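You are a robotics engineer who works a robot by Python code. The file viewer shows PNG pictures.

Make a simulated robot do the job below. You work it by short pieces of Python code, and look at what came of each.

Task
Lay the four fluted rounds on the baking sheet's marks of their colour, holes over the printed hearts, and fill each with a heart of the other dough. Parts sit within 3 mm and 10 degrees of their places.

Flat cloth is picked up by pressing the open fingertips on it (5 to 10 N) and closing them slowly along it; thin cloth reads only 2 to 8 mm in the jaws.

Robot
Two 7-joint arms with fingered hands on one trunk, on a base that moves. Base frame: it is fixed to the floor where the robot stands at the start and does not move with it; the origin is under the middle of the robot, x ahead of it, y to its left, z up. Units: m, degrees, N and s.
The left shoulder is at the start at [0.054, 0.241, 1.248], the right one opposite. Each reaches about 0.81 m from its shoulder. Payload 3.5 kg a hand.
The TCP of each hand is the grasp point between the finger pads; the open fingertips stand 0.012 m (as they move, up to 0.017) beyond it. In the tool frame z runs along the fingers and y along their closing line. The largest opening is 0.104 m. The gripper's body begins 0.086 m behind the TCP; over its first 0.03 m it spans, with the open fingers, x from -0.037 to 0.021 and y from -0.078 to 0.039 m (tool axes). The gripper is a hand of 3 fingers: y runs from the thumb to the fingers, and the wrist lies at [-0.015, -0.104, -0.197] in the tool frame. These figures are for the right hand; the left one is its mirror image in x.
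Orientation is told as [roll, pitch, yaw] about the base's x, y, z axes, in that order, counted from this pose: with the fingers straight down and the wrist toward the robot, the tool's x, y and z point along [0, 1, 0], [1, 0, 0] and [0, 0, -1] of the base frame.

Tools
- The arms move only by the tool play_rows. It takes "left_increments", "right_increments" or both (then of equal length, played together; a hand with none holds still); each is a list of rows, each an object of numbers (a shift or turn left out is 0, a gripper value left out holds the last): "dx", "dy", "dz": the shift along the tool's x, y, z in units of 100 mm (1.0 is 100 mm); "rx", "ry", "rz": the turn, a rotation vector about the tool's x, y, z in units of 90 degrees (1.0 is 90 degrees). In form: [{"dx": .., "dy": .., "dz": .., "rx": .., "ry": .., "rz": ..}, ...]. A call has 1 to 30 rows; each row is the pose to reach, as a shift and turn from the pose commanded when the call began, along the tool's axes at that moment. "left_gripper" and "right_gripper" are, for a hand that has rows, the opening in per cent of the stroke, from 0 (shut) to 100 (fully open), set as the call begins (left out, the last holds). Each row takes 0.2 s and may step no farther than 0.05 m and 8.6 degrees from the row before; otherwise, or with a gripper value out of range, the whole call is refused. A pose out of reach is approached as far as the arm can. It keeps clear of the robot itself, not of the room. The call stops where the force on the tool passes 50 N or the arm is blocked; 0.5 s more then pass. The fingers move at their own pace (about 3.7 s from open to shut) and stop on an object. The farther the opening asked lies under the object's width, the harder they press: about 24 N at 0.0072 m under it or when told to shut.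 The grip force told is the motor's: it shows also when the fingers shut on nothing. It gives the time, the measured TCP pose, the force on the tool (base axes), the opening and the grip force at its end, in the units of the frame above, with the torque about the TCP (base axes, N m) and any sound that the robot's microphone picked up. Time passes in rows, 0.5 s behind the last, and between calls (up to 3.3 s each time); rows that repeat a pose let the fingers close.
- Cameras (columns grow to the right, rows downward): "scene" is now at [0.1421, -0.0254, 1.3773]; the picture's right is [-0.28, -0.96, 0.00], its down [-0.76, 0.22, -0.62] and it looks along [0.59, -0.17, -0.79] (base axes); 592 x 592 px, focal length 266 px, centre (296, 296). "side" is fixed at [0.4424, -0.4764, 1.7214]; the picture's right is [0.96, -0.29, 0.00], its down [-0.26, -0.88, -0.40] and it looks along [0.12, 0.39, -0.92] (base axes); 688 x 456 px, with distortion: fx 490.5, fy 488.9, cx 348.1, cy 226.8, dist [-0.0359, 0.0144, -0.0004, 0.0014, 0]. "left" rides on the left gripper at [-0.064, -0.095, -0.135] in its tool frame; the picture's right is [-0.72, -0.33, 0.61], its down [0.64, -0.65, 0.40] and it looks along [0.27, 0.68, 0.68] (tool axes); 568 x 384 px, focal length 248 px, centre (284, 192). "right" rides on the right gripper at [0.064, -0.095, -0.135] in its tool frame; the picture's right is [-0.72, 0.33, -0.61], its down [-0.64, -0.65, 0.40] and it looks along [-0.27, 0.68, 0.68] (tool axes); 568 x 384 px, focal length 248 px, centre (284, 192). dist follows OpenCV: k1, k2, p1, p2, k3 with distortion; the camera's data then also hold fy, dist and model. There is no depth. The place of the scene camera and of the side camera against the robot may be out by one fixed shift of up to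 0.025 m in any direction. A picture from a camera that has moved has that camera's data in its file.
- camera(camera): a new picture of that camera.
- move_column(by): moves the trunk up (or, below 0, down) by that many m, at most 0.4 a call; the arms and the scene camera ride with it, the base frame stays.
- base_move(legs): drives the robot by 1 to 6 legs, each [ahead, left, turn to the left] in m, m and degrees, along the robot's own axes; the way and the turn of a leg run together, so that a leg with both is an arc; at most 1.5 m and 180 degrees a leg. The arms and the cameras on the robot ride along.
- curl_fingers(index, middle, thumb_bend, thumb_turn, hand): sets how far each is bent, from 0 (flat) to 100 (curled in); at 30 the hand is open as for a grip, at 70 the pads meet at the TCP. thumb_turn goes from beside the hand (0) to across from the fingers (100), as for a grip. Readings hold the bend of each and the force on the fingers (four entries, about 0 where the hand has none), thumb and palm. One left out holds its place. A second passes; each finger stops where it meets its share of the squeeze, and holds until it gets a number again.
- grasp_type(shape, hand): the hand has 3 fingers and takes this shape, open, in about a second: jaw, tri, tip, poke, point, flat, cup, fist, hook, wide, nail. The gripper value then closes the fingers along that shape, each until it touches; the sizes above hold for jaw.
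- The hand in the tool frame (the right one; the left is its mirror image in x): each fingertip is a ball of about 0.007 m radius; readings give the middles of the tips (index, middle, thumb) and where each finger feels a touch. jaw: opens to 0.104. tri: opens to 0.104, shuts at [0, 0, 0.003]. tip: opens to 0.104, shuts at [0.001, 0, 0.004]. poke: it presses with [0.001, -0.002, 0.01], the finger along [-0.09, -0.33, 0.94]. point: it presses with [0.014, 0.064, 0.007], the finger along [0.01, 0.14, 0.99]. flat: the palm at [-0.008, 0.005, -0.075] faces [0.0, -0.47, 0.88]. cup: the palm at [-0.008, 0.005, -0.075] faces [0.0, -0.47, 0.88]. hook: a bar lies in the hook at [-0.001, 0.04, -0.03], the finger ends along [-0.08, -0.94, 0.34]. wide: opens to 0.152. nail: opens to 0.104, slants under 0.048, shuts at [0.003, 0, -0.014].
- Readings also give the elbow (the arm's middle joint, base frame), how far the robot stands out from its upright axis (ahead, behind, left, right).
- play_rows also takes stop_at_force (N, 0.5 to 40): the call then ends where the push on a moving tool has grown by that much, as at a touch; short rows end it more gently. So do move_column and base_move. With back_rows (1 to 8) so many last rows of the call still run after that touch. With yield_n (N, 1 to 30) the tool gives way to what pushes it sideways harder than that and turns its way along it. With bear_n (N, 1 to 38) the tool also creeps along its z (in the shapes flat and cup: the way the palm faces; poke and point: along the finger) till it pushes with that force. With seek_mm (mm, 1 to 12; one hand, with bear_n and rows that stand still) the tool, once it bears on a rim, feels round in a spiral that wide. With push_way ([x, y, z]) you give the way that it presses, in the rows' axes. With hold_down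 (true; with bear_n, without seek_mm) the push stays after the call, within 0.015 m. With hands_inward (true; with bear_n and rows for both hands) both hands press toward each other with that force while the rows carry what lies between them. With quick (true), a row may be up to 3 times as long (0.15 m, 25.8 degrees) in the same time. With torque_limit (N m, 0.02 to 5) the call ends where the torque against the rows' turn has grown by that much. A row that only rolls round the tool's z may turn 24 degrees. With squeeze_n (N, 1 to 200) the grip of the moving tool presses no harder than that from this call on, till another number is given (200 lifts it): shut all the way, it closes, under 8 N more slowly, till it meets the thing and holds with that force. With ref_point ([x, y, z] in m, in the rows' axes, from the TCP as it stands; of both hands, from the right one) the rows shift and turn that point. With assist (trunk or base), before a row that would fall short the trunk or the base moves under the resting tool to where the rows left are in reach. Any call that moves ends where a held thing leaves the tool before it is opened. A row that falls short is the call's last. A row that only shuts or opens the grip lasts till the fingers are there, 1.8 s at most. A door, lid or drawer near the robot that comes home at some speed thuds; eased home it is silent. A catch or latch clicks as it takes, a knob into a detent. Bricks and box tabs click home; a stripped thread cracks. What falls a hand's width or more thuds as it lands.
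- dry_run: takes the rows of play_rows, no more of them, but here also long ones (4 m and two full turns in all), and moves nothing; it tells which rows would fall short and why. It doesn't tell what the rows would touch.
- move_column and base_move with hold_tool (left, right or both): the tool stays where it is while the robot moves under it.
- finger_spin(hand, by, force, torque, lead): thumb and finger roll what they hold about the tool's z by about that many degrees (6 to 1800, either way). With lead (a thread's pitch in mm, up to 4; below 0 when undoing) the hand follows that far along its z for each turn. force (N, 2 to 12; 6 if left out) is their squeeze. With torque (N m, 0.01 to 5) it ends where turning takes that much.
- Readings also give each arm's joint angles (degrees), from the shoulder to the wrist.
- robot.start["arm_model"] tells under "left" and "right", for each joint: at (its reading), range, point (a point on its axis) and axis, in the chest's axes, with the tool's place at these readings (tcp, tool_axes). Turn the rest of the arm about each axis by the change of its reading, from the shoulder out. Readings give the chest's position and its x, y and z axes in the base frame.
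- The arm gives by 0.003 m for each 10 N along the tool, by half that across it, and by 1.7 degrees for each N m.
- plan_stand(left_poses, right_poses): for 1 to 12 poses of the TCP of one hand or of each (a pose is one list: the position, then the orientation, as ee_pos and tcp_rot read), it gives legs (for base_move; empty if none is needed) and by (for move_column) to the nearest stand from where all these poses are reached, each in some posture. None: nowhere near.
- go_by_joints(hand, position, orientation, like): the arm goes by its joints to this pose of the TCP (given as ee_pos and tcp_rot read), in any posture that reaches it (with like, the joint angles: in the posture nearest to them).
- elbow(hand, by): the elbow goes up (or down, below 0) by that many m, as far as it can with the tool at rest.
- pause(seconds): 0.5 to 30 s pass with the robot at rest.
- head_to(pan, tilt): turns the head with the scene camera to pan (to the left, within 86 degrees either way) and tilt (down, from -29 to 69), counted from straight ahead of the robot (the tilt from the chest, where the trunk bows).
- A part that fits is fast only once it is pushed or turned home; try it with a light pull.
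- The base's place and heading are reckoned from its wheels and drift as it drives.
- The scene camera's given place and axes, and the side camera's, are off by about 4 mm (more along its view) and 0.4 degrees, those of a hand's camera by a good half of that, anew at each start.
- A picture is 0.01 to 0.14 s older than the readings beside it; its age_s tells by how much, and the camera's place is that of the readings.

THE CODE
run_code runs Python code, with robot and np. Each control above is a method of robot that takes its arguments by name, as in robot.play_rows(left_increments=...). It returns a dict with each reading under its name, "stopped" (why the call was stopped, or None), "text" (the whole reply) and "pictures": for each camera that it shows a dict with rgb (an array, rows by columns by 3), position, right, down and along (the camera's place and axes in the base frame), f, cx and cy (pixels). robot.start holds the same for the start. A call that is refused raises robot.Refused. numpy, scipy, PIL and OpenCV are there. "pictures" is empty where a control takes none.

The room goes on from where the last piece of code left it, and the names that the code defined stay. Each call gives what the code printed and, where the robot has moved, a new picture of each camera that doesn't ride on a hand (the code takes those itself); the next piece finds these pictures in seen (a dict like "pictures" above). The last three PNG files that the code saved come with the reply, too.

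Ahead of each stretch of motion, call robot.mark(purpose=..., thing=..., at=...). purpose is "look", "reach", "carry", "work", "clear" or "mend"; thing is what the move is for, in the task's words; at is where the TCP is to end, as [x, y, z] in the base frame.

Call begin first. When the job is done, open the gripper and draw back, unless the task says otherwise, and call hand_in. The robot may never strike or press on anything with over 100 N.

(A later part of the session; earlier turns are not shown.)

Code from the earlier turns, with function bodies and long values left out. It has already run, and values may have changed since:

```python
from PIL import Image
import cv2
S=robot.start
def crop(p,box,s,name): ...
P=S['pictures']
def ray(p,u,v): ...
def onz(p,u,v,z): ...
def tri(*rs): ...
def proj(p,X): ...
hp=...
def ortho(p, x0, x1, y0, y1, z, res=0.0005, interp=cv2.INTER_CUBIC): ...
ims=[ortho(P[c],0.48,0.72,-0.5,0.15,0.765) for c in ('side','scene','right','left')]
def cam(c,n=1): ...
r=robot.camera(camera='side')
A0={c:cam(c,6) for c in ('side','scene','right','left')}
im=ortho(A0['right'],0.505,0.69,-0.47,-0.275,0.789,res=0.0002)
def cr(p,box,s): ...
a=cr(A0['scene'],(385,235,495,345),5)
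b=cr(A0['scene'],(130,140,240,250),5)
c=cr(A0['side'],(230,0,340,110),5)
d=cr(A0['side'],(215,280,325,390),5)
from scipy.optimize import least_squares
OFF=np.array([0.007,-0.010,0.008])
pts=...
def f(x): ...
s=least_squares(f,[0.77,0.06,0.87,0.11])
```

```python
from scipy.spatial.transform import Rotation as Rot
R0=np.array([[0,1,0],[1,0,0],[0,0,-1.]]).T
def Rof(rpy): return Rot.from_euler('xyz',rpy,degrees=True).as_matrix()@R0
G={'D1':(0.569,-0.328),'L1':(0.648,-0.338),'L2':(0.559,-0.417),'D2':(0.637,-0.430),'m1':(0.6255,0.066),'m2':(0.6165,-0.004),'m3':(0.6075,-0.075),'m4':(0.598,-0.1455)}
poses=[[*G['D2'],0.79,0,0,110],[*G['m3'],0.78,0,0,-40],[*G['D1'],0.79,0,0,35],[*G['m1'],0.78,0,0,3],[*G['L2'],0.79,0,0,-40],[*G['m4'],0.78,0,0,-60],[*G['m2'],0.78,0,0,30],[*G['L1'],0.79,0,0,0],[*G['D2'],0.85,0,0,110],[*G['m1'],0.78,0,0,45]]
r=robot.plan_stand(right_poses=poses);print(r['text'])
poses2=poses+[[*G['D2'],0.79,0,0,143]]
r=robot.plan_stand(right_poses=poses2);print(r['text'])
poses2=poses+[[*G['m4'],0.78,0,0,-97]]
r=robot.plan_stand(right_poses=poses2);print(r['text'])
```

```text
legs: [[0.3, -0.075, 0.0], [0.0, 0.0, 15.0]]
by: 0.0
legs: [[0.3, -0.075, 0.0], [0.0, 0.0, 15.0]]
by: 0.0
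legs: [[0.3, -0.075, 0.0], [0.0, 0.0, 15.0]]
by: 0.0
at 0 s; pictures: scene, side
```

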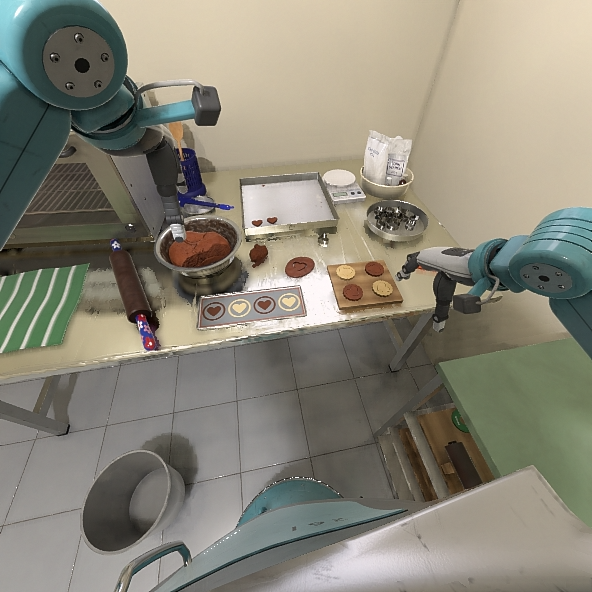

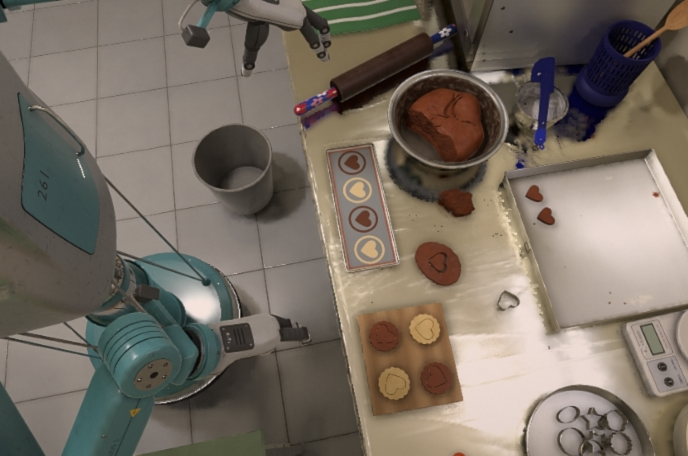

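```python
p=A0['scene']
print('bin',tri(ray(A0['scene'],126,501),ray(A0['side'],232,158)))
print('bin rim',[onz(A0['side'],u,v,0.27) for u,v in [(232,190),(192,158),(272,155)]])
print('table legs',onz(p,393,370,0),onz(p,62,430,0))
print('green corner',tri(ray(p,439,363),ray(A0['side'],260,431)))
print('table edge',[onz(A0['side'],u,v,0.758)+OFF for u,v in [(284,35),(320,230),(365,450)]])
AM=S['arm_model']
def fk(hand,q):
    m=AM[hand];T=np.eye(4);pts=[];axs=[]
    for i in range(7):
        a=np.array(m['axis'][i]);a/=np.linalg.norm(a);pt=np.array(m['point'][i])
        pts.append(T[:3,:3]@pt+T[:3,3]);axs.append(T[:3,:3]@a)
        R=Rot.from_rotvec(a*np.radians(q[i]-m['at'][i])).as_matrix()
        M=np.eye(4);M[:3,:3]=R;M[:3,3]=pt-R@pt;T=T@M
    return T[:3,:3]@np.array(m['tcp'])+T[:3,3],T[:3,:3]@np.array(m['tool_axes']).T,np.array(pts),np.array(axs)
def ik(hand,pos,R,cp,cR,q0,it=80):
    pc=cR.T@(np.array(pos)-cp);Rc=cR.T@R
    rg=np.array(AM[hand]['range']);q=np.array(q0,float);mid=rg.mean(1);hw=(rg[:,1]-rg[:,0])/2
    for k in range(it):
        t,Rt,pts,axs=fk(hand,q)
        e=np.r_[pc-t,0.3*Rot.from_matrix(Rc@Rt.T).as_rotvec()]
        J=np.vstack([np.cross(axs,t-pts).T,0.3*axs.T])
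        Ji=J.T@np.linalg.inv(J@J.T+1e-4*np.eye(6))
        dq=Ji@e+(np.eye(7)-Ji@J)@(-0.3*((q-mid)/hw)**3)*(k<it-10)
        dq*=min(1,0.25/np.abs(dq).max())
        q=np.clip(q+np.degrees(dq),rg[:,0],rg[:,1])
    return q,np.linalg.norm(e),(cR@pts.T).T+cp
cp0=np.array(S['chest position']);cR0=np.array(S['chest axes']).T
tests=[('D2',110,.79),('D2',110,.85),('m3',-40,.78),('D1',35,.79),('m1',3,.78),('m1',43,.78),('L2',-40,.79),('m4',-57,.78),('m2',30,.78),('L1',0,.79),('D2',143,.79),('L2',-77,.79),('m4',-97,.78)]
for d in [(0.2,-0.03,-0.08),(0.22,0,-0.12)]:
    print(d)
    for k,y,z in tests:
        q,e,pts=ik('right',[*G[k],z],Rof([0,0,y]),cp0+d,cR0,[30,40,0,80,40,-60,30])
        print(k,y,q.round(0),round(e,4),'elbow',pts[3].round(2))
```

```text
bin (array([0.3128, 0.5305, 0.2257]), [np.float64(0.00209141387540716), np.float64(0.0020914138754072695)])
bin rim [array([0.2913, 0.375 , 0.27  ]), array([0.1822, 0.5391, 0.27  ]), array([0.4511, 0.4703, 0.27  ])]
table legs [ 0.5489 -0.6889  0.    ] [0.7157 0.9598 0.    ]
green corner (array([ 0.2989, -0.418 ,  0.7947]), [np.float64(0.0010352923245417359), np.float64(0.0010352923245417283)])
table edge [array([0.5678, 0.4919, 0.766 ]), array([ 0.5111, -0.0713,  0.766 ]), array([ 0.4734, -0.5112,  0.766 ])]
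(0.2, -0.03, -0.08)
D2 110 [  52.   52.  -50.   59.  101.  -95. -112.] 0.0 elbow [ 0.41 -0.49  1.04]
D2 110 [  58.   58.  -53.   67.  106.  -97. -105.] 0.0 elbow [ 0.41 -0.51  1.07]
m3 -40 [  12.  -13.  -39.  102.  -44. -103.   65.] 0.0 elbow [ 0.31 -0.18  0.88]
D1 35 [ 11.  77. -38. 123.  52. -36.  13.] 0.0 elbow [ 0.28 -0.56  1.09]
m1 3 [ 38.  -6. -67.  88.  -5. -91.  64.] 0.0 elbow [ 0.42 -0.21  0.93]
m1 43 [ 50.   7. -74.  93.  24. -67.  35.] 0.0 elbow [ 0.47 -0.28  0.96]
L2 -40 [-11.  48.  -5. 130.   9. -86.  71.] 0.0 elbow [ 0.22 -0.49  0.97]
m4 -57 [   8.  -14.  -29.  107.  -51. -106.   68.] 0.0 elbow [ 0.29 -0.18  0.88]
m2 30 [ 42.  16. -69. 106.  15. -76.  44.] 0.0 elbow [ 0.44 -0.33  0.94]
L1 0 [ 23.  61. -40. 117.  28. -61.  51.] 0.0 elbow [ 0.32 -0.52  1.02]
D2 143 [  65.   45.  -67.   49.   97. -106. -140.] 0.0 elbow [ 0.46 -0.46  1.06]
L2 -77 [   4.   -4.   13.  123.  -37. -100.   50.] 0.0 elbow [ 0.28 -0.26  0.87]
m4 -97 [  18.  -23.  -17.   89.  -61. -115.   97.] 0.0418 elbow [ 0.34 -0.14  0.91]
(0.22, 0, -0.12)
D2 110 [  53.   60.  -50.   65.  106.  -97. -111.] 0.0 elbow [ 0.41 -0.49  1.03]
D2 110 [  61.   64.  -54.   70.  111. -101. -105.] 0.0 elbow [ 0.41 -0.5   1.06]
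m3 -40 [   7.  -15.  -36.  115.  -49. -106.   53.] 0.0 elbow [ 0.31 -0.14  0.84]
D1 35 [-22.  60.  12. 128.  64. -56. -10.] 0.0 elbow [ 0.23 -0.5   0.99]
m1 3 [  36.   -3.  -63.  103.   -6. -100.   59.] 0.0 elbow [ 0.44 -0.2   0.88]
m1 43 [ 55.  14. -76. 107.  28. -73.  42.] 0.0 elbow [ 0.5  -0.29  0.94]
L2 -40 [-21.  53.  10. 136.  18. -87.  69.] 0.0 elbow [ 0.22 -0.48  0.96]
m4 -57 [   5.  -16.  -26.  119.  -55. -108.   56.] 0.0 elbow [ 0.3  -0.14  0.84]
m2 30 [ 48.  24. -72. 119.  21. -81.  50.] 0.0 elbow [ 0.47 -0.34  0.92]
L1 0 [ 21.  72. -37. 124.  36. -58.  53.] 0.0 elbow [ 0.32 -0.52  1.03]
D2 143 [  68.   54.  -70.   58.  101. -108. -138.] 0.0 elbow [ 0.46 -0.47  1.04]
L2 -77 [   8.   -6.   21.  131.  -37. -103.   37.] 0.0 elbow [ 0.31 -0.22  0.83]
m4 -97 [  14.  -23.  -15.  103.  -70. -115.   84.] 0.063 elbow [ 0.34 -0.11  0.86]
at 0 s; pictures: none, as the robot has not moved
```

```python
robot.mark(purpose='reach',thing='dark fluted round',at=[0.57,-0.33,0.925])
r=robot.move_column(by=-0.08);print(r['text'])
```

```text
time_s: 1.5
left_ee_pos: [0.5099, 0.0379, 1.0854]
left_tcp_rot: [0.0, -0.2, -0.1]
left_ft_force: [-0.1, -0.5, 0.1]
left_ft_torque: [0.03, -0.01, -0.02]
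left_gripper_width: 0.1039
left_grasp_force: 0.0
left_shape: jaw
left_bend: [30.0, 30.0, 30.0, 97.0]
left_finger forces: [0.0, 0.0, 0.0, 0.1, 0.0, 0.0]
left_fingertips: [[-0.0058, 0.0579, 0.0035], [0.0113, 0.0588, 0.0047], [-0.0003, -0.0589, 0.0023]]
left_joint angles: [89.1, 13.1, -55.8, 105.5, 46.5, -115.3, 67.7]
left_elbow: [0.3744, 0.2853, 1.1288]
right_ee_pos: [0.3742, -0.3253, 0.9072]
right_tcp_rot: [0.0, 3.4, 0.0]
right_ft_force: [-0.8, 0.3, 0.4]
right_ft_torque: [0.03, -0.05, 0.0]
right_gripper_width: 0.1037
right_grasp_force: 0.0
right_shape: jaw
right_bend: [30.0, 30.0, 30.0, 97.0]
right_finger forces: [0.0, 0.0, 0.1, 0.0, 0.0, 0.0]
right_fingertips: [[0.0058, 0.058, 0.0035], [-0.0106, 0.0595, 0.0038], [0.0, -0.0589, 0.0021]]
right_joint angles: [-0.5, 54.2, 10.9, 143.9, 45.3, -90.9, 36.1]
right_elbow: [0.0764, -0.487, 0.9916]
trunk travel left (down, up): [-0.264, 0.49]
robot x, y, heading: [-0.0031, -0.0019, -0.1]
stands out: [0.587, 0.24, 0.35, 0.566]
chest position: [0.0573, 0.0006, 1.1698]
chest axes: [[0.9875, 0.0, -0.1576], [0.0, 1.0, -0.0001], [0.1576, 0.0001, 0.9875]]
head pan, tilt: [-16.1, 51.8]
at 2 s; pictures: scene, side
```

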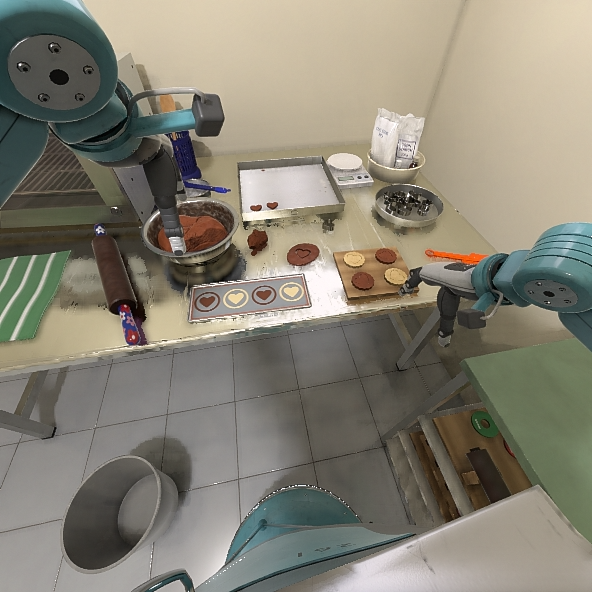

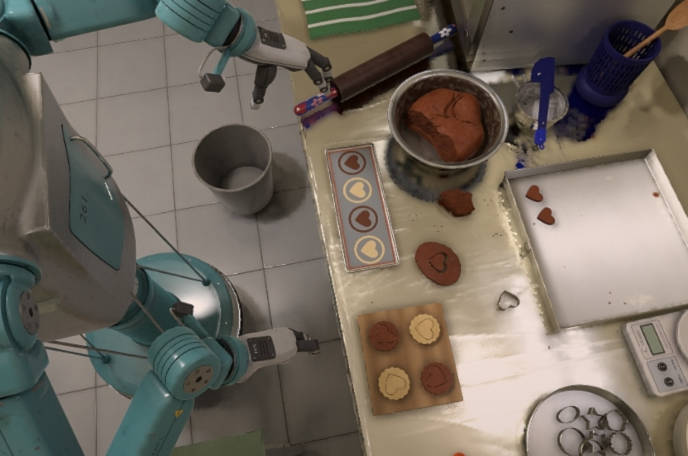

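```python
ST=r
A1={c:cam(c,4) for c in ('right','left')}
cp1=np.array(r['chest position']);cR1=np.array(r['chest axes']).T
tests=[('D2',110,.79),('D2',110,.85),('m3',-40,.78),('D1',25,.79),('m1',-7,.78),('m1',43,.78),('L2',-40,.79),('m4',-57,.78),('m2',30,.78),('L1',0,.79),('D2',143,.79),('L2',-77,.79),('L2',-77,.84)]
for d in [(0.16,0,0),(0.19,0,0)]:
    print(d)
    for k,y,z in tests:
        q,e,pts=ik('right',[*G[k],z],Rof([0,0,y]),cp1+d,cR1,[30,40,0,80,40,-60,30])
        print(k,y,q.round(0),round(e,4),'elbow',pts[3].round(2))
    for pos,y in [([0.6,0.28,0.92],-70),([0.58,0.25,0.92],-75)]:
        q,e,pts=ik('left',pos,Rof([0,0,y]),cp1+d,cR1,r['left_joint angles'])
        print('left',q.round(0),round(e,4),'elbow',pts[3].round(2))
def handcam(hand,pos,R):
    s=1 if hand=='right' else -1
    p0=S['pictures'][hand];Rs=Rof(S[hand+'_tcp_rot']);M=R@Rs.T
    return dict(position=np.array(pos)+M@(p0['position']-np.array(S[hand+'_ee_pos'])),right=M@p0['right'],down=M@p0['down'],along=M@p0['along'],f=p0['f'],cx=284,cy=192)
for pos,y in [([0.6,0.28,0.92],-70),([0.58,0.25,0.92],-75),([0.58,0.25,0.92],-85)]:
    print(proj(handcam('left',pos,Rof([0,0,y])),[[*G[k],0.775] for k in G]).round(0).tolist())
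print('pin',tri(ray(A0['side'],300,108),ray(A0['scene'],151,347)),tri(ray(A0['side'],455,30),ray(A0['scene'],114,241)))
```

```text
(0.16, 0, 0)
D2 110 [  62.   47.  -49.   43.   96. -100. -121.] 0.0 elbow [ 0.42 -0.45  1.05]
D2 110 [  67.   53.  -54.   53.  103. -102. -113.] 0.0 elbow [ 0.41 -0.47  1.08]
m3 -40 [  17.  -10.  -35.  104.  -40. -102.   62.] 0.0 elbow [ 0.3  -0.17  0.88]
D1 25 [ 10.  78. -32. 121.  48. -36.  23.] 0.0 elbow [ 0.26 -0.53  1.09]
m1 -7 [ 40.  -6. -61.  88. -10. -95.  67.] 0.0 elbow [ 0.4  -0.18  0.92]
m1 43 [ 54.  12. -72.  95.  27. -66.  32.] 0.0 elbow [ 0.46 -0.28  0.96]
L2 -40 [ -6.  58.  -6. 125.  16. -80.  75.] 0.0 elbow [ 0.22 -0.49  1.  ]
m4 -57 [  14.  -12.  -25.  108.  -47. -104.   65.] 0.0 elbow [ 0.29 -0.17  0.88]
m2 30 [ 47.  21. -67. 107.  19. -73.  42.] 0.0 elbow [ 0.42 -0.32  0.94]
L1 0 [ 27.  62. -37. 112.  34. -57.  45.] 0.0 elbow [ 0.31 -0.5   1.02]
D2 143 [  72.   37.  -63.   28.   87. -110. -154.] 0.0 elbow [ 0.47 -0.4   1.06]
L2 -77 [ 12.  -1.  17. 119. -34. -99.  48.] 0.0 elbow [ 0.28 -0.24  0.87]
L2 -77 [  19.   -7.   21.  124.  -41. -103.   35.] 0.0 elbow [ 0.32 -0.21  0.88]
left [ 50.  70. -41. 112.  99. -67. -39.] 0.0 elbow [0.33 0.52 1.09]
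left [ 52.  69. -45. 117.  98. -67. -37.] 0.0 elbow [0.34 0.51 1.09]
(0.19, 0, 0)
D2 110 [  55.   55.  -48.   57.  102.  -96. -116.] 0.0 elbow [ 0.42 -0.47  1.05]
D2 110 [  61.   60.  -52.   65.  107.  -99. -109.] 0.0 elbow [ 0.41 -0.49  1.08]
m3 -40 [  11.  -12.  -36.  109.  -45. -102.   60.] 0.0 elbow [ 0.3  -0.16  0.88]
D1 25 [-10.  80. -15. 126.  43. -34.  28.] 0.0 elbow [ 0.27 -0.54  1.1 ]
m1 -7 [ 31.  -8. -58.  94. -20. -96.  61.] 0.0 elbow [ 0.39 -0.17  0.9 ]
m1 43 [ 51.  13. -73. 101.  24. -69.  35.] 0.0 elbow [ 0.47 -0.28  0.95]
L2 -40 [-15.  44.   7. 130.  11. -83.  62.] 0.0 elbow [ 0.21 -0.45  0.96]
m4 -57 [   8.  -13.  -26.  113.  -51. -104.   63.] 0.0 elbow [ 0.29 -0.16  0.87]
m2 30 [ 42.  22. -66. 113.  15. -77.  43.] 0.0 elbow [ 0.44 -0.33  0.93]
L1 0 [ 20.  66. -34. 118.  31. -56.  50.] 0.0 elbow [ 0.32 -0.51  1.04]
D2 143 [  68.   48.  -67.   49.   97. -106. -144.] 0.0 elbow [ 0.46 -0.45  1.06]
L2 -77 [  7.  -1.  18. 125. -32. -99.  47.] 0.0 elbow [ 0.28 -0.24  0.86]
L2 -77 [  15.   -7.   22.  131.  -39. -104.   34.] 0.0 elbow [ 0.32 -0.21  0.87]
left [ 43.  75. -36. 119. 100. -64. -37.] 0.0 elbow [0.34 0.53 1.1 ]
left [ 46.  74. -41. 124.  98. -64. -35.] 0.0 elbow [0.35 0.53 1.1 ]
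[[318.0, 14.0], [291.0, 35.0], [316.0, -4.0], [292.0, 16.0], [321.0, 145.0], [320.0, 114.0], [319.0, 87.0], [318.0, 63.0]]
[[295.0, 41.0], [270.0, 61.0], [293.0, 23.0], [270.0, 42.0], [305.0, 171.0], [302.0, 139.0], [299.0, 112.0], [298.0, 89.0]]
[[265.0, 69.0], [243.0, 89.0], [261.0, 55.0], [241.0, 73.0], [291.0, 186.0], [284.0, 156.0], [278.0, 132.0], [273.0, 111.0]]
pin (array([0.5382, 0.2369, 0.7852]), [np.float64(0.003747638631582339), np.float64(0.003747638631582297)]) (array([0.9785, 0.3661, 0.7896]), [np.float64(0.0033461821334482187), np.float64(0.0033461821334481766)])
at 2 s; pictures: none, as the robot has not moved
```

```python
robot.mark(purpose='reach',thing='dark fluted round',at=[0.554,-0.325,0.907])
r=robot.base_move(legs=[[0.18,0,0]]);print(r['text']);ST=r
A2={c:cam(c,4) for c in ('right','left','scene','side')}
crop(A2['right'],(0,0,568,384),2,'a.png')
crop(A2['left'],(0,0,568,384),2,'b.png')
```

```text
time_s: 3.4
left_ee_pos: [0.6928, 0.0384, 1.0849]
left_tcp_rot: [0.2, 0.0, 0.1]
left_ft_force: [-0.8, -0.1, 0.9]
left_ft_torque: [0.0, -0.01, 0.0]
left_gripper_width: 0.1039
left_grasp_force: 0.0
left_shape: jaw
left_bend: [30.0, 30.0, 30.0, 97.0]
left_finger forces: [0.0, 0.0, 0.1, 0.1, 0.0, 0.1]
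left_fingertips: [[-0.0058, 0.0579, 0.0035], [0.0113, 0.0588, 0.0047], [-0.0003, -0.0589, 0.0023]]
left_joint angles: [89.1, 13.1, -55.8, 105.4, 46.5, -115.3, 67.7]
left_elbow: [0.5569, 0.2882, 1.1312]
right_ee_pos: [0.555, -0.3231, 0.9052]
right_tcp_rot: [0.0, 3.5, 0.1]
right_ft_force: [-0.4, -0.4, 0.1]
right_ft_torque: [-0.01, 0.01, 0.01]
right_gripper_width: 0.1037
right_grasp_force: 0.0
right_shape: jaw
right_bend: [30.0, 30.0, 30.0, 97.0]
right_finger forces: [0.0, 0.0, 0.0, 0.0, 0.0, 0.0]
right_fingertips: [[0.0058, 0.058, 0.0035], [-0.0106, 0.0595, 0.0038], [0.0, -0.0589, 0.0021]]
right_joint angles: [-0.6, 54.1, 10.8, 143.9, 45.1, -90.8, 36.1]
right_elbow: [0.2563, -0.485, 0.9918]
trunk travel left (down, up): [-0.264, 0.49]
robot x, y, heading: [0.1799, -0.0019, 0.0]
stands out: [0.588, 0.24, 0.35, 0.566]
chest position: [0.2384, 0.0002, 1.1702]
chest axes: [[0.9874, -0.0002, -0.1585], [0.0002, 1.0, 0.0], [0.1585, 0.0, 0.9874]]
head pan, tilt: [-16.1, 51.8]
at 3 s; pictures: scene, side, a.png, b.png
```

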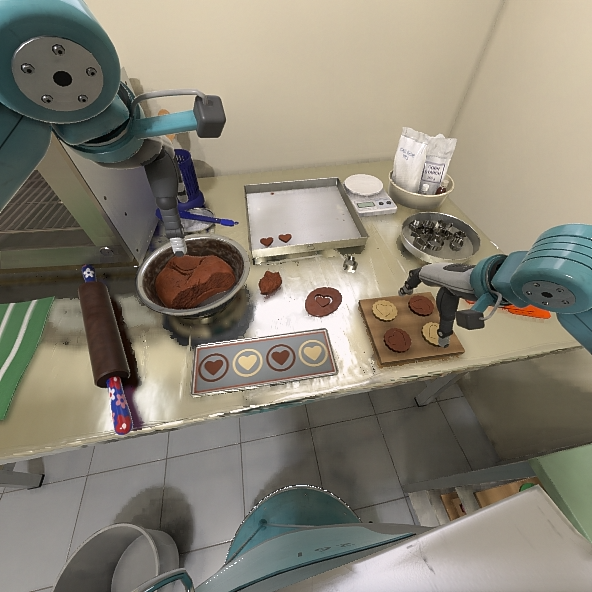

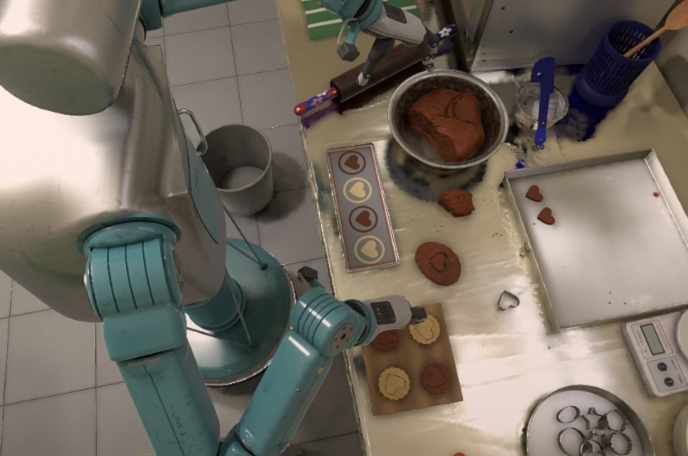

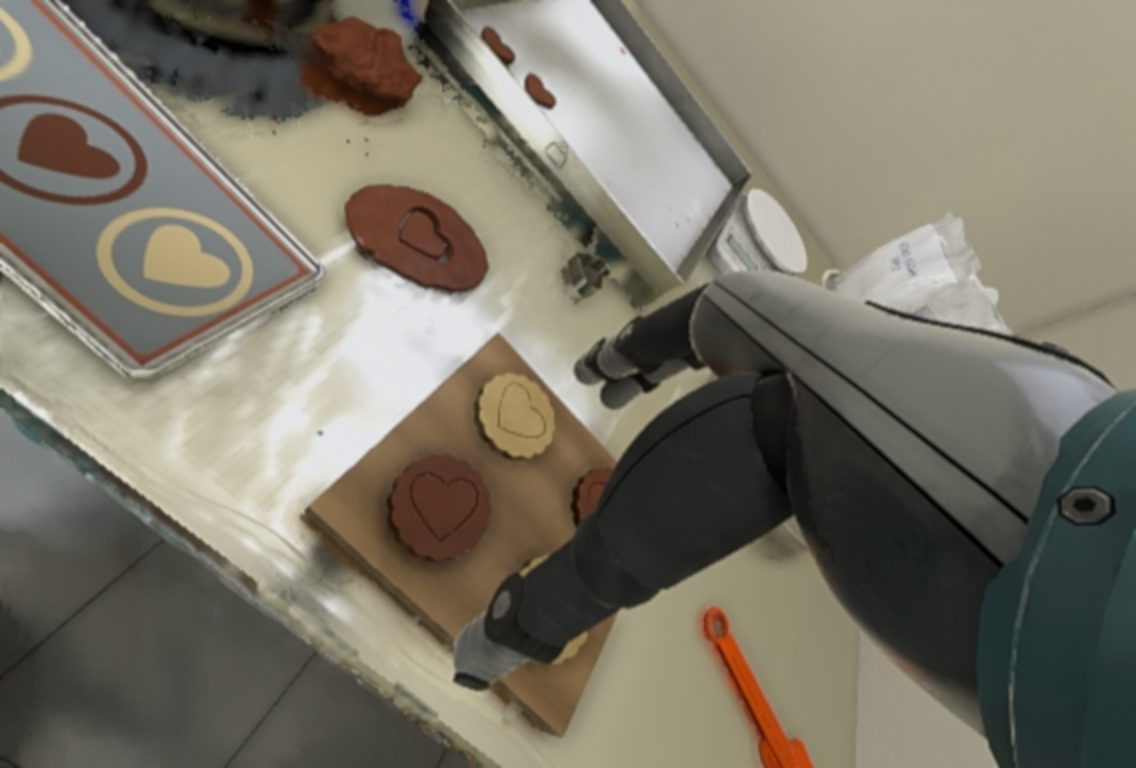

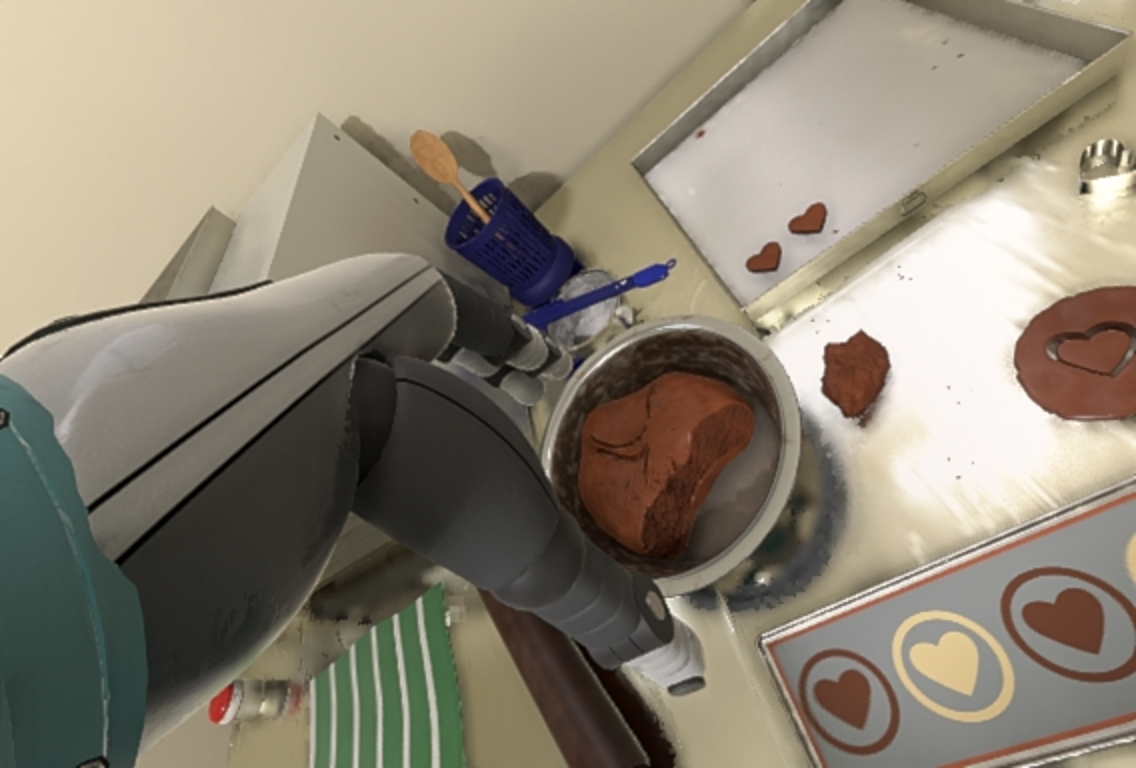

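```python
def oc(p,c,z,h=0.045,res=0.0002):
    return ortho(p,c[0]-h+res/2,c[0]+h,c[1]-h+res/2,c[1]+h,z,res)
def gridim(im,res=0.0002):
    im=im.copy();n=im.shape[0]//2
    cv2.drawMarker(im,(n,n),(0,255,0),cv2.MARKER_CROSS,12,1);return im
ims=[gridim(oc(A2['right'],G[k],z)) for k,z in [('D1',.789),('L1',.789),('m4',.77)]]
ims2=[gridim(oc(A1['right'],G[k],z)) for k,z in [('D1',.789),('L1',.789),('m4',.77)]]
ims3=[gridim(oc(A2['left'],G[k],z)) for k,z in [('m1',.77),('m2',.77),('m3',.77)]]
Image.fromarray(np.vstack([np.hstack(ims),np.hstack(ims2),np.hstack(ims3)])).save('a.png')
crop(A1['right'],(0,0,568,384),2,'b.png')
crop(A2['right'],(180,175,300,295),8,'c.png')
print({k:v for k,v in A2['right'].items() if k not in('rgb','fl')})
```

```text
{'position': array([ 0.4698, -0.2601,  1.0475]), 'right': array([ 0.3648, -0.718 ,  0.5928]), 'down': array([-0.6753, -0.6424, -0.3624]), 'along': array([ 0.641 , -0.2681, -0.7192]), 'f': 247.6, 'cx': 284.0, 'cy': 192.0, 'age_s': 0.131}
at 3 s; pictures: a.png, b.png, c.png
```

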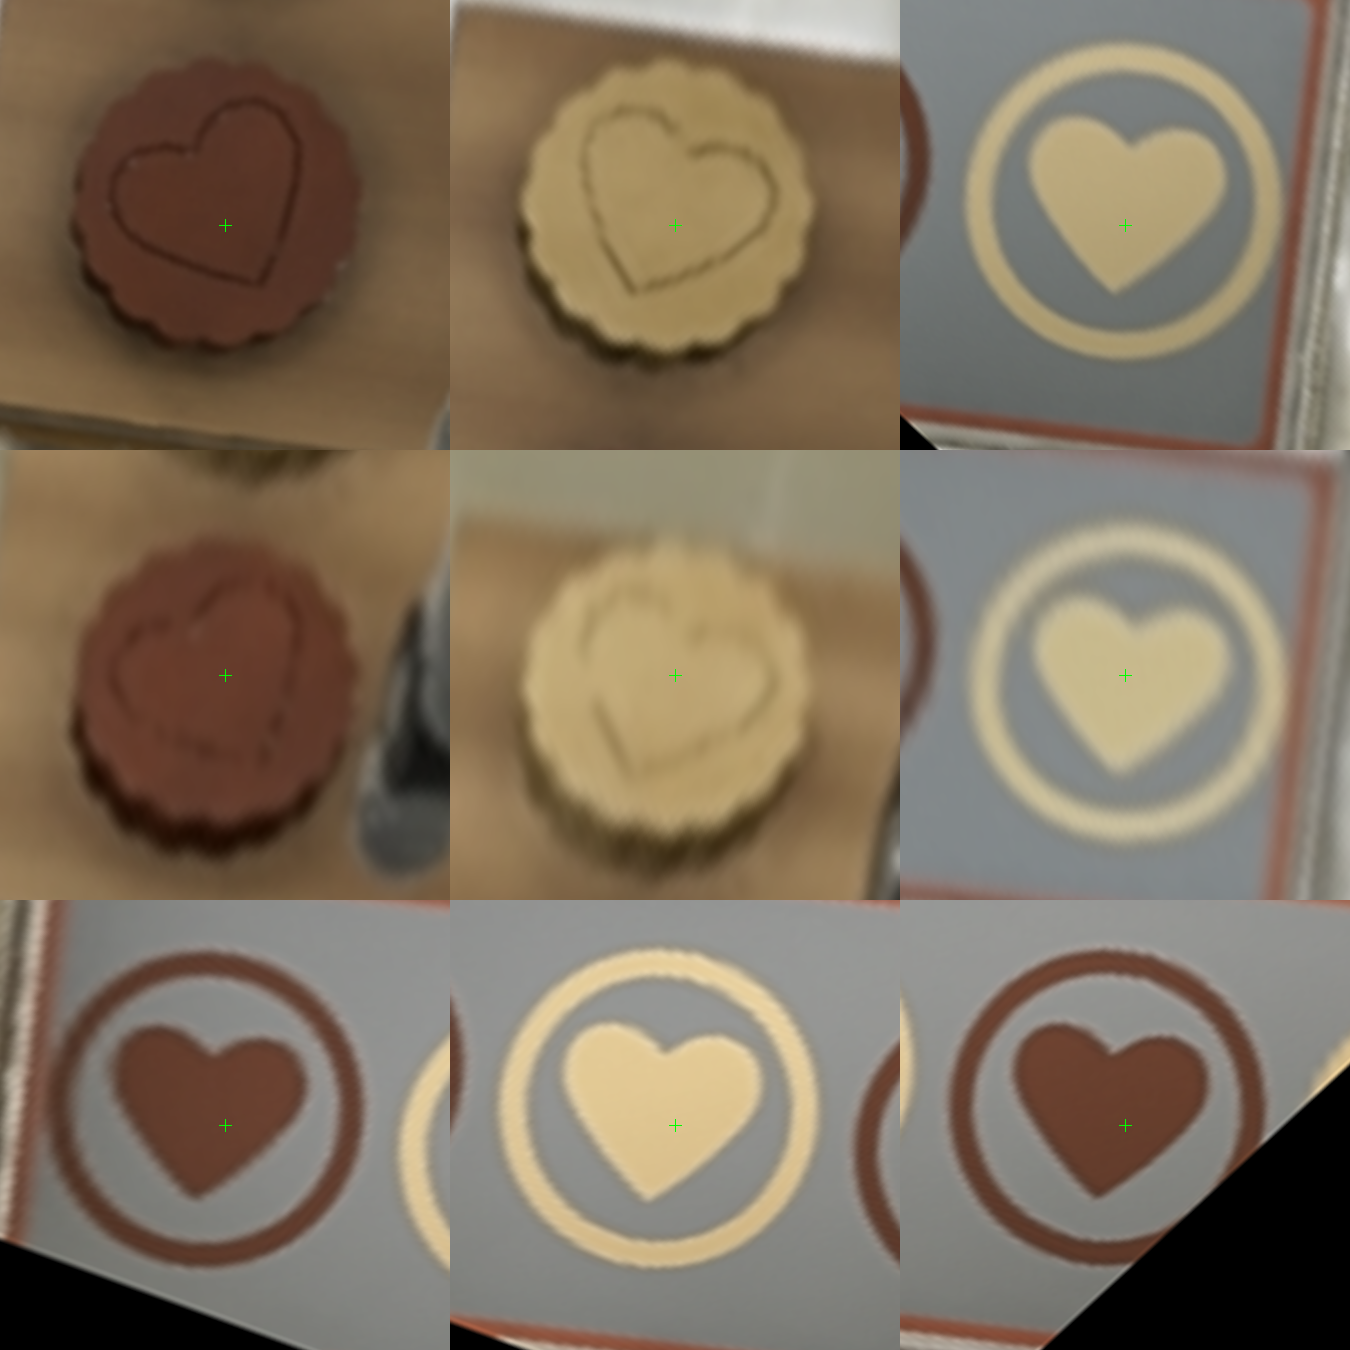

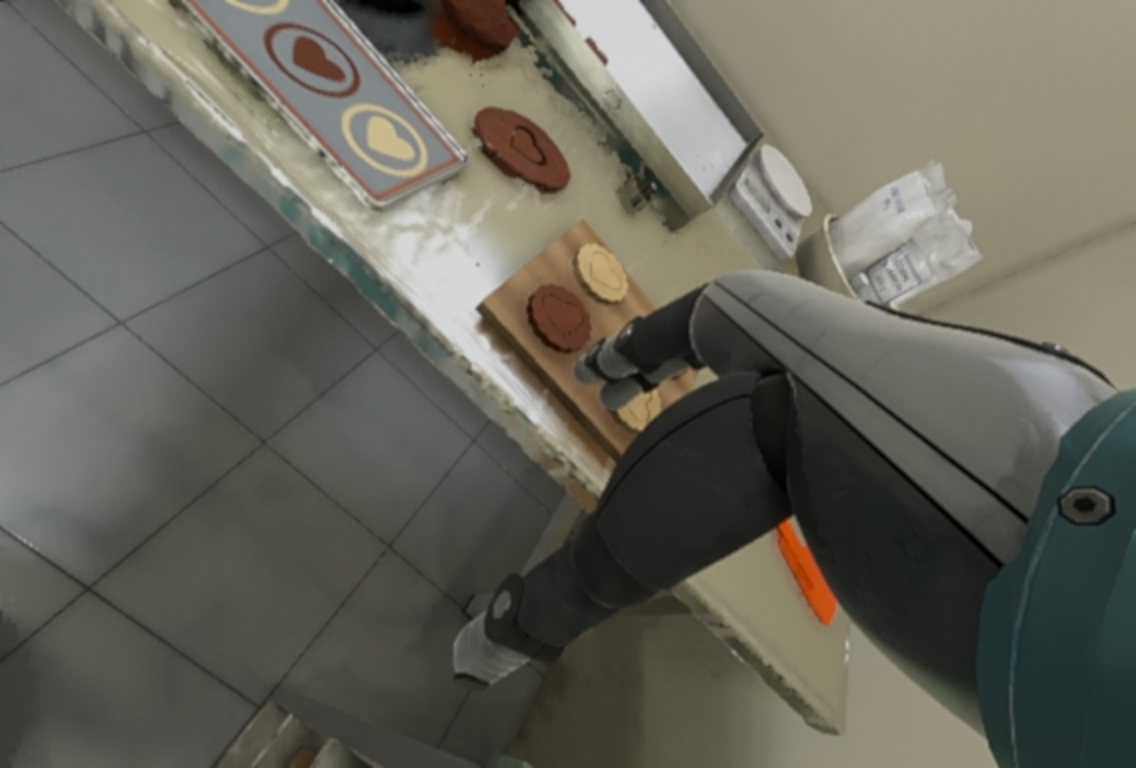

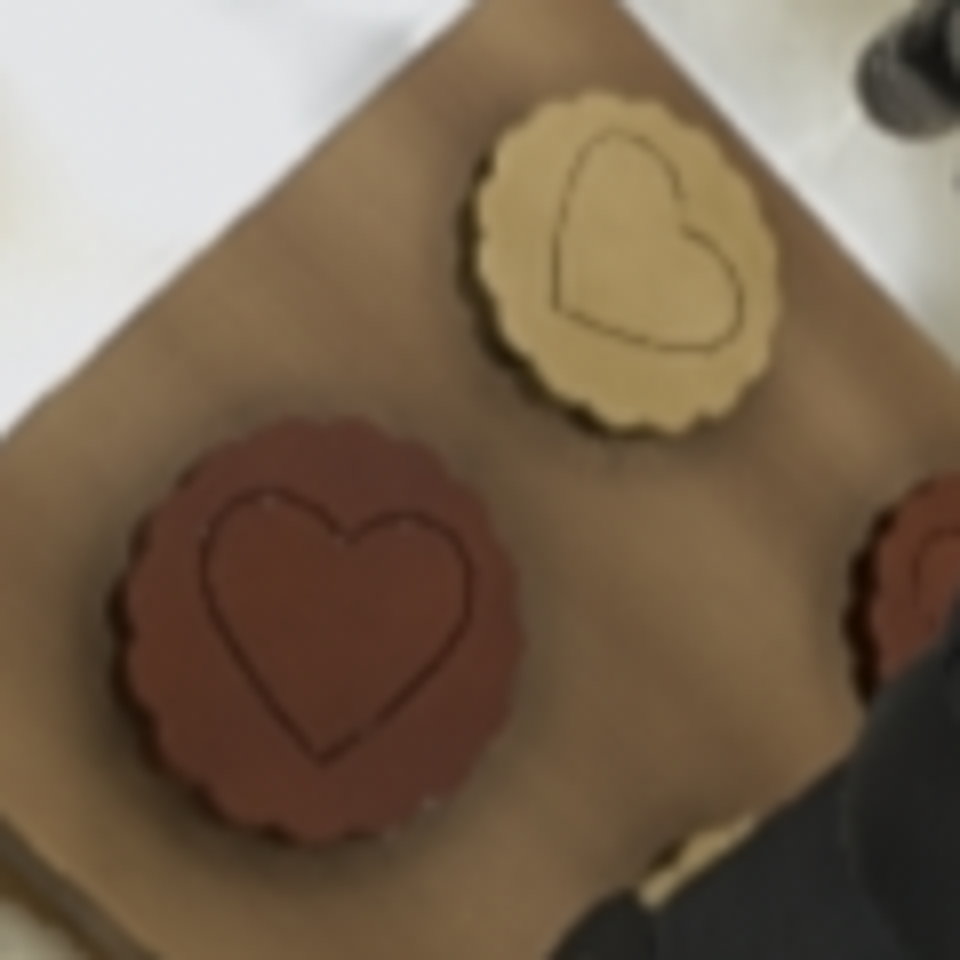

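```python
from scipy.ndimage import map_coordinates, gaussian_filter1d
def samp(p,X):
    uv=proj(p,X.reshape(-1,3))-0.5
    im=p.get('fl',p['rgb']).astype(np.float32)
    if '_sp' not in p:
        from scipy.ndimage import spline_filter
        p['_sp']=[spline_filter(im[...,c],3,mode='nearest') for c in range(3)]
    v=np.stack([map_coordinates(p['_sp'][c],[uv[:,1],uv[:,0]],order=3,mode='nearest',prefilter=False) for c in range(3)],-1)
    ok=(uv[:,0]>1)&(uv[:,1]>1)&(uv[:,0]<im.shape[1]-2)&(uv[:,1]<im.shape[0]-2)
    v[~ok]=np.nan
    return v.reshape(*X.shape[:-1],3)
def r2(t): t=np.radians(t);return np.array([[np.cos(t),-np.sin(t)],[np.sin(t),np.cos(t)]])
def edges(p,pts,nr,z,mode='edge',w=0.002):
    s=np.arange(-w,w+1e-9,0.00005)
    X=pts[:,None,:]+s[None,:,None]*nr[:,None,:]
    zz=z(X) if callable(z) else np.full(X.shape[:2],z)
    v=samp(p,np.concatenate([X,zz[...,None]],-1))
    bad=np.isnan(v).any((1,2));v=np.nan_to_num(v)
    if mode=='edge': g=np.linalg.norm(gaussian_filter1d(v,5,axis=1,order=1,mode='nearest'),axis=-1)*20
    elif mode=='line':
        L=v.sum(-1);g=gaussian_filter1d(L,20,axis=1,mode='nearest')-gaussian_filter1d(L,3,axis=1,mode='nearest')
    else: g=gaussian_filter1d(v@np.array(mode,float),5,axis=1,order=1,mode='nearest')*20
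    i=g.argmax(1);st=g.max(1);st[bad|(i<4)|(i>len(s)-5)]=0
    return pts+s[i][:,None]*nr,st
ang=np.radians(np.arange(0,360,3.));CN=np.stack([np.cos(ang),np.sin(ang)],-1)
def fitcirc(p,c,z,R,w=0.002,mode='edge'):
    x=np.array([*c,R])
    for _ in range(3):
        e,st=edges(p,x[:2]+x[2]*CN,CN,z,mode,w);ok=st>0.3*np.median(st[st>0])
        s=least_squares(lambda x:np.linalg.norm(e[ok]-x[:2],axis=1)-x[2],x,loss='cauchy',f_scale=0.0003,x_scale=0.001);x=s.x
    return x
prof=[]
for p,k,d in [(A2['left'],'m2',(0.0035,0.003)),(A2['right'],'m4',(0.005,0.0005)),(A2['left'],'m3',(0.0035,0.0035)),(A2['left'],'m1',(0.0035,0.004))]:
    a=fitcirc(p,np.array(G[k])+d,0.77,0.0317);b=fitcirc(p,a[:2],0.77,0.0267);c=(a[:2]+b[:2])/2
    th=np.arange(0,360,1.);rr=np.arange(0.004,0.0245,0.00005)
    X=c+rr[None,:,None]*np.stack([np.cos(np.radians(th)),np.sin(np.radians(th))],-1)[:,None,:]
    v=samp(p,np.concatenate([X,np.full((*X.shape[:2],1),0.77)],-1))
    ci=v[:,0:20].mean(1,keepdims=True);co=v[:,-10:].mean(1,keepdims=True)
    t=((v-co)*(ci-co)).sum(-1)/((ci-co)**2).sum(-1)
    rad=rr[(t<0.5).argmax(1)]
    f=lambda t0:np.interp(t0+th,th,rad,period=360)
    g=lambda t0:np.interp(t0-th,th,rad,period=360)
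    ts=np.arange(-12,-2,0.05);t0=ts[np.argmin([np.abs(f(t)-g(t)).mean() for t in ts])]
    prof.append((f(t0)+g(t0))/2);print(k,a,b,t0,prof[-1][[0,45,90,135,180]])
rad=np.mean(prof,0);H=rad[:,None]*np.stack([np.cos(np.radians(th)),np.sin(np.radians(th))],-1)
print((H[:181:6]*1000).round(1).tolist())
import matplotlib
```

```text
m2 [ 0.6199 -0.0006  0.0317] [ 0.6198 -0.0007  0.0266] -6.8999999999999275 [0.0113 0.0209 0.018  0.0142 0.0184]
m4 [ 0.6028 -0.1452  0.0315] [ 0.6028 -0.1451  0.0263] -6.8999999999999275 [0.0114 0.0208 0.0178 0.0139 0.0181]
m3 [ 0.611  -0.0714  0.0316] [ 0.6111 -0.0713  0.0268] -7.149999999999931 [0.0111 0.0206 0.0178 0.0141 0.0181]
m1 [0.6287 0.07   0.0316] [0.6287 0.07   0.0268] -6.8999999999999275 [0.0114 0.0208 0.018  0.014  0.018 ]
[[11.3, 0.0], [11.9, 1.2], [13.1, 2.8], [14.2, 4.6], [15.1, 6.7], [15.6, 9.0], [15.7, 11.4], [15.1, 13.6], [14.2, 15.7], [12.6, 17.4], [10.8, 18.6], [8.6, 19.4], [6.4, 19.8], [4.1, 19.5], [2.0, 18.8], [0.0, 17.9], [-1.8, 16.7], [-3.3, 15.6], [-4.7, 14.5], [-6.0, 13.4], [-7.2, 12.4], [-8.3, 11.4], [-9.4, 10.4], [-10.5, 9.4], [-11.5, 8.3], [-12.6, 7.2], [-13.6, 6.1], [-14.8, 4.8], [-16.0, 3.4], [-17.2, 1.8], [-18.2, 0.0]]
Traceback (most recent call last):
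  File "code12", line 48, in <module>
    import matplotlib
ModuleNotFoundError: No module named 'matplotlib'
at 3 s; pictures: none, as the robot has not moved
```

```python
def resample(Pn,n):
    Q=np.vstack([Pn,Pn[:1]]);s=np.r_[0,np.cumsum(np.linalg.norm(np.diff(Q,axis=0),axis=1))]
    t=np.linspace(0,s[-1],n,endpoint=False);return np.stack([np.interp(t,s,Q[:,0]),np.interp(t,s,Q[:,1])],-1)
HT=resample(gaussian_filter1d(H,1.0,axis=0,mode='wrap'),120)
tg=np.roll(HT,-1,0)-np.roll(HT,1,0);HN=np.stack([tg[:,1],-tg[:,0]],-1);HN/=np.linalg.norm(HN,axis=1)[:,None]
HOK=np.abs(HT[:,1])>0.0018
def fitheart(p,x0,z,mode='line',off=None,ws=(0.003,0.0015,0.001),mask=None,off0=0.0):
    x=np.array([*x0[:3],off0 if off is None else off],float)
    for w in ws:
        R=r2(x[2]);nr=HN@R.T;pts=x[:2]+HT@R.T+x[3]*nr
        e,st=edges(p,pts,nr,z,mode,max(w,0.0015));ok=HOK&(st>0)&(np.linalg.norm(e-pts,axis=1)<w)
        if mask is not None: ok&=mask(pts,nr)
        ok&=st>0.3*np.median(st[ok])
        def f(y):
            R=r2(y[2]);o=y[3] if off is None else off
            return np.r_[(((e-y[:2]-HT@R.T)*(HN@R.T)).sum(1)-o)[ok],(y[3]-x[3])*0.01]
        s=least_squares(f,x,loss='cauchy',f_scale=0.0003,x_scale=[1e-3,1e-3,3,1e-3]);x=s.x
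    return x,int(ok.sum()),float(np.median(np.abs(s.fun))*1000)
def show(p,x,z,h=0.045,res=0.0002,gain=1.0,extra=()):
    im=oc(p,x,z,h,res);im=np.clip(im*gain,0,255).astype(np.uint8)
    for xx,col in [(x,(0,255,0))]+[(e,(0,160,255)) for e in extra]:
        o=xx[3] if len(xx)>3 else 0
        for q in ((HT+o*HN)@r2(xx[2]).T+np.array(xx[:2])-np.array(x[:2]))[::2]:
            cv2.circle(im,(int(round((h-q[1])/res)),int(round((h-q[0])/res))),1,col,-1)
    return im
print(fitheart(A2['right'],[0.5735,-0.3265,25],0.789),fitheart(A2['right'],[0.652,-0.3365,-23],0.789))
for k,g in {'D1':(0.5615,-0.320,25),'L1':(0.641,-0.329,-23),'L2':(0.552,-0.408,-77),'D2':(0.630,-0.422,143)}.items(): print('side',k,fitheart(A0['side'],g,0.780))
for k,g in {'m1':(0.6178,0.0773,-7),'m2':(0.6092,0.0067,-7),'m3':(0.6006,-0.0648,-7),'m4':(0.5919,-0.1351,-7)}.items(): print('side',k,fitheart(A0['side'],g,0.762,'edge'))

def pose(hand,st=None):
    st=st or ST;return np.array(st[hand+'_ee_pos'],float),np.array(st[hand+'_tcp_rot'],float)
def torows(hand,ps,rs):
    p0,r0=pose(hand);Ra=Rof(r0);rows=[]
    for p,rr in zip(ps,rs):
        d=Ra.T@(np.array(p)-p0)*10;w=Rot.from_matrix(Ra.T@Rof(rr)).as_rotvec(degrees=True)/90
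        rows.append(dict(dx=d[0],dy=d[1],dz=d[2],rx=w[0],ry=w[1],rz=w[2]))
    return [{k:float(v) for k,v in r.items()} for r in rows]
def sm(t): t=np.clip(t,0,1);return t*t*(3-2*t)
def path(hand,p1,r1,n=None,up=0,down=0,v=0.035,wv=7.0,start=None):
    p0,r0=start or pose(hand);p1=np.array(p1,float);r1=np.array(r1,float)
    u=np.linspace(0,1,400)[:,None];z=np.array([0,0,1.])
    B=(1-u)**3*p0+3*(1-u)**2*u*(p0+up*z)+3*(1-u)*u*u*(p1+down*z)+u**3*p1
    Rr=r0+sm(u)*(r1-r0)
    c=np.r_[0,np.cumsum(np.maximum(np.linalg.norm(np.diff(B,axis=0),axis=1)/v,np.linalg.norm(np.diff(Rr,axis=0),axis=1)/wv))]+np.arange(400)*1e-9
    n=n or int(np.ceil(c[-1]))+3
    k=np.arange(n);sp=np.minimum(1,np.minimum(k+0.6,n-k-0.4)/3);cs=np.cumsum(sp)/sp.sum()*c[-1]
    return [np.array([np.interp(s,c,B[:,j]) for j in range(3)]) for s in cs],[np.array([np.interp(s,c,Rr[:,j]) for j in range(3)]) for s in cs]
def brief(r,hand='right'):
    print('t',r['time_s'],'stopped',r['stopped'])
    print({k:r[hand+'_'+k] for k in ('ee_pos','tcp_rot','ft_force','gripper_width','grasp_force','finger forces','fingertips','joint angles')},'chest',r['chest position'])
    known=set(S.keys())
    for l in r['text'].split('\n'):
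        if l.split(':')[0] not in known: print('  >',l)
def play(ps,rs,**kw):
    global ST
    ST=robot.play_rows(right_increments=torows('right',ps,rs),**kw);brief(ST);return ST
Lr=torows('left',*path('left',[0.58,0.26,0.92],[0,0,-62],n=13))
Rr_=torows('right',*path('right',[0.5735,-0.3255,0.83],[0,0,30],n=13))
print(robot.dry_run(left_increments=Lr,right_increments=Rr_)['text'])
```

```text
(array([ 0.574 , -0.3266, 27.3066,  0.0001]), 109, 0.10068830436764348) (array([  0.6519,  -0.3363, -22.4968,   0.    ]), 108, 0.10172389325125585)
side D1 (array([ 0.5614, -0.3185, 25.9072,  0.0002]), 84, 0.17803083202621084)
side L1 (array([  0.6408,  -0.329 , -22.7072,   0.0003]), 110, 0.09491499332330591)
side L2 (array([  0.5512,  -0.4077, -78.4736,   0.0003]), 107, 0.1261576699665119)
side D2 (array([  0.6302,  -0.4215, 142.4508,   0.0003]), 89, 0.100456577945373)
side m1 (array([ 0.6176,  0.0769, -6.9091, -0.0001]), 110, 0.09990797084684724)
side m2 (array([ 0.6088,  0.006 , -6.8889,  0.0002]), 110, 0.09242077174062523)
side m3 (array([ 0.6   , -0.0649, -7.7457, -0.0001]), 110, 0.10633949731668076)
side m4 (array([ 0.5911, -0.1359, -7.298 ,  0.0001]), 110, 0.09267598417937307)
every row is in reach
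left fingertips at the last pose, as now bent (base frame): [[0.602, 0.205, 0.916], [0.618, 0.212, 0.915], [0.553, 0.311, 0.917]]
right fingertips at the last pose, as now bent (base frame): [[0.621, -0.293, 0.827], [0.63, -0.308, 0.826], [0.522, -0.357, 0.829]]
at 3 s; pictures: scene, side
```

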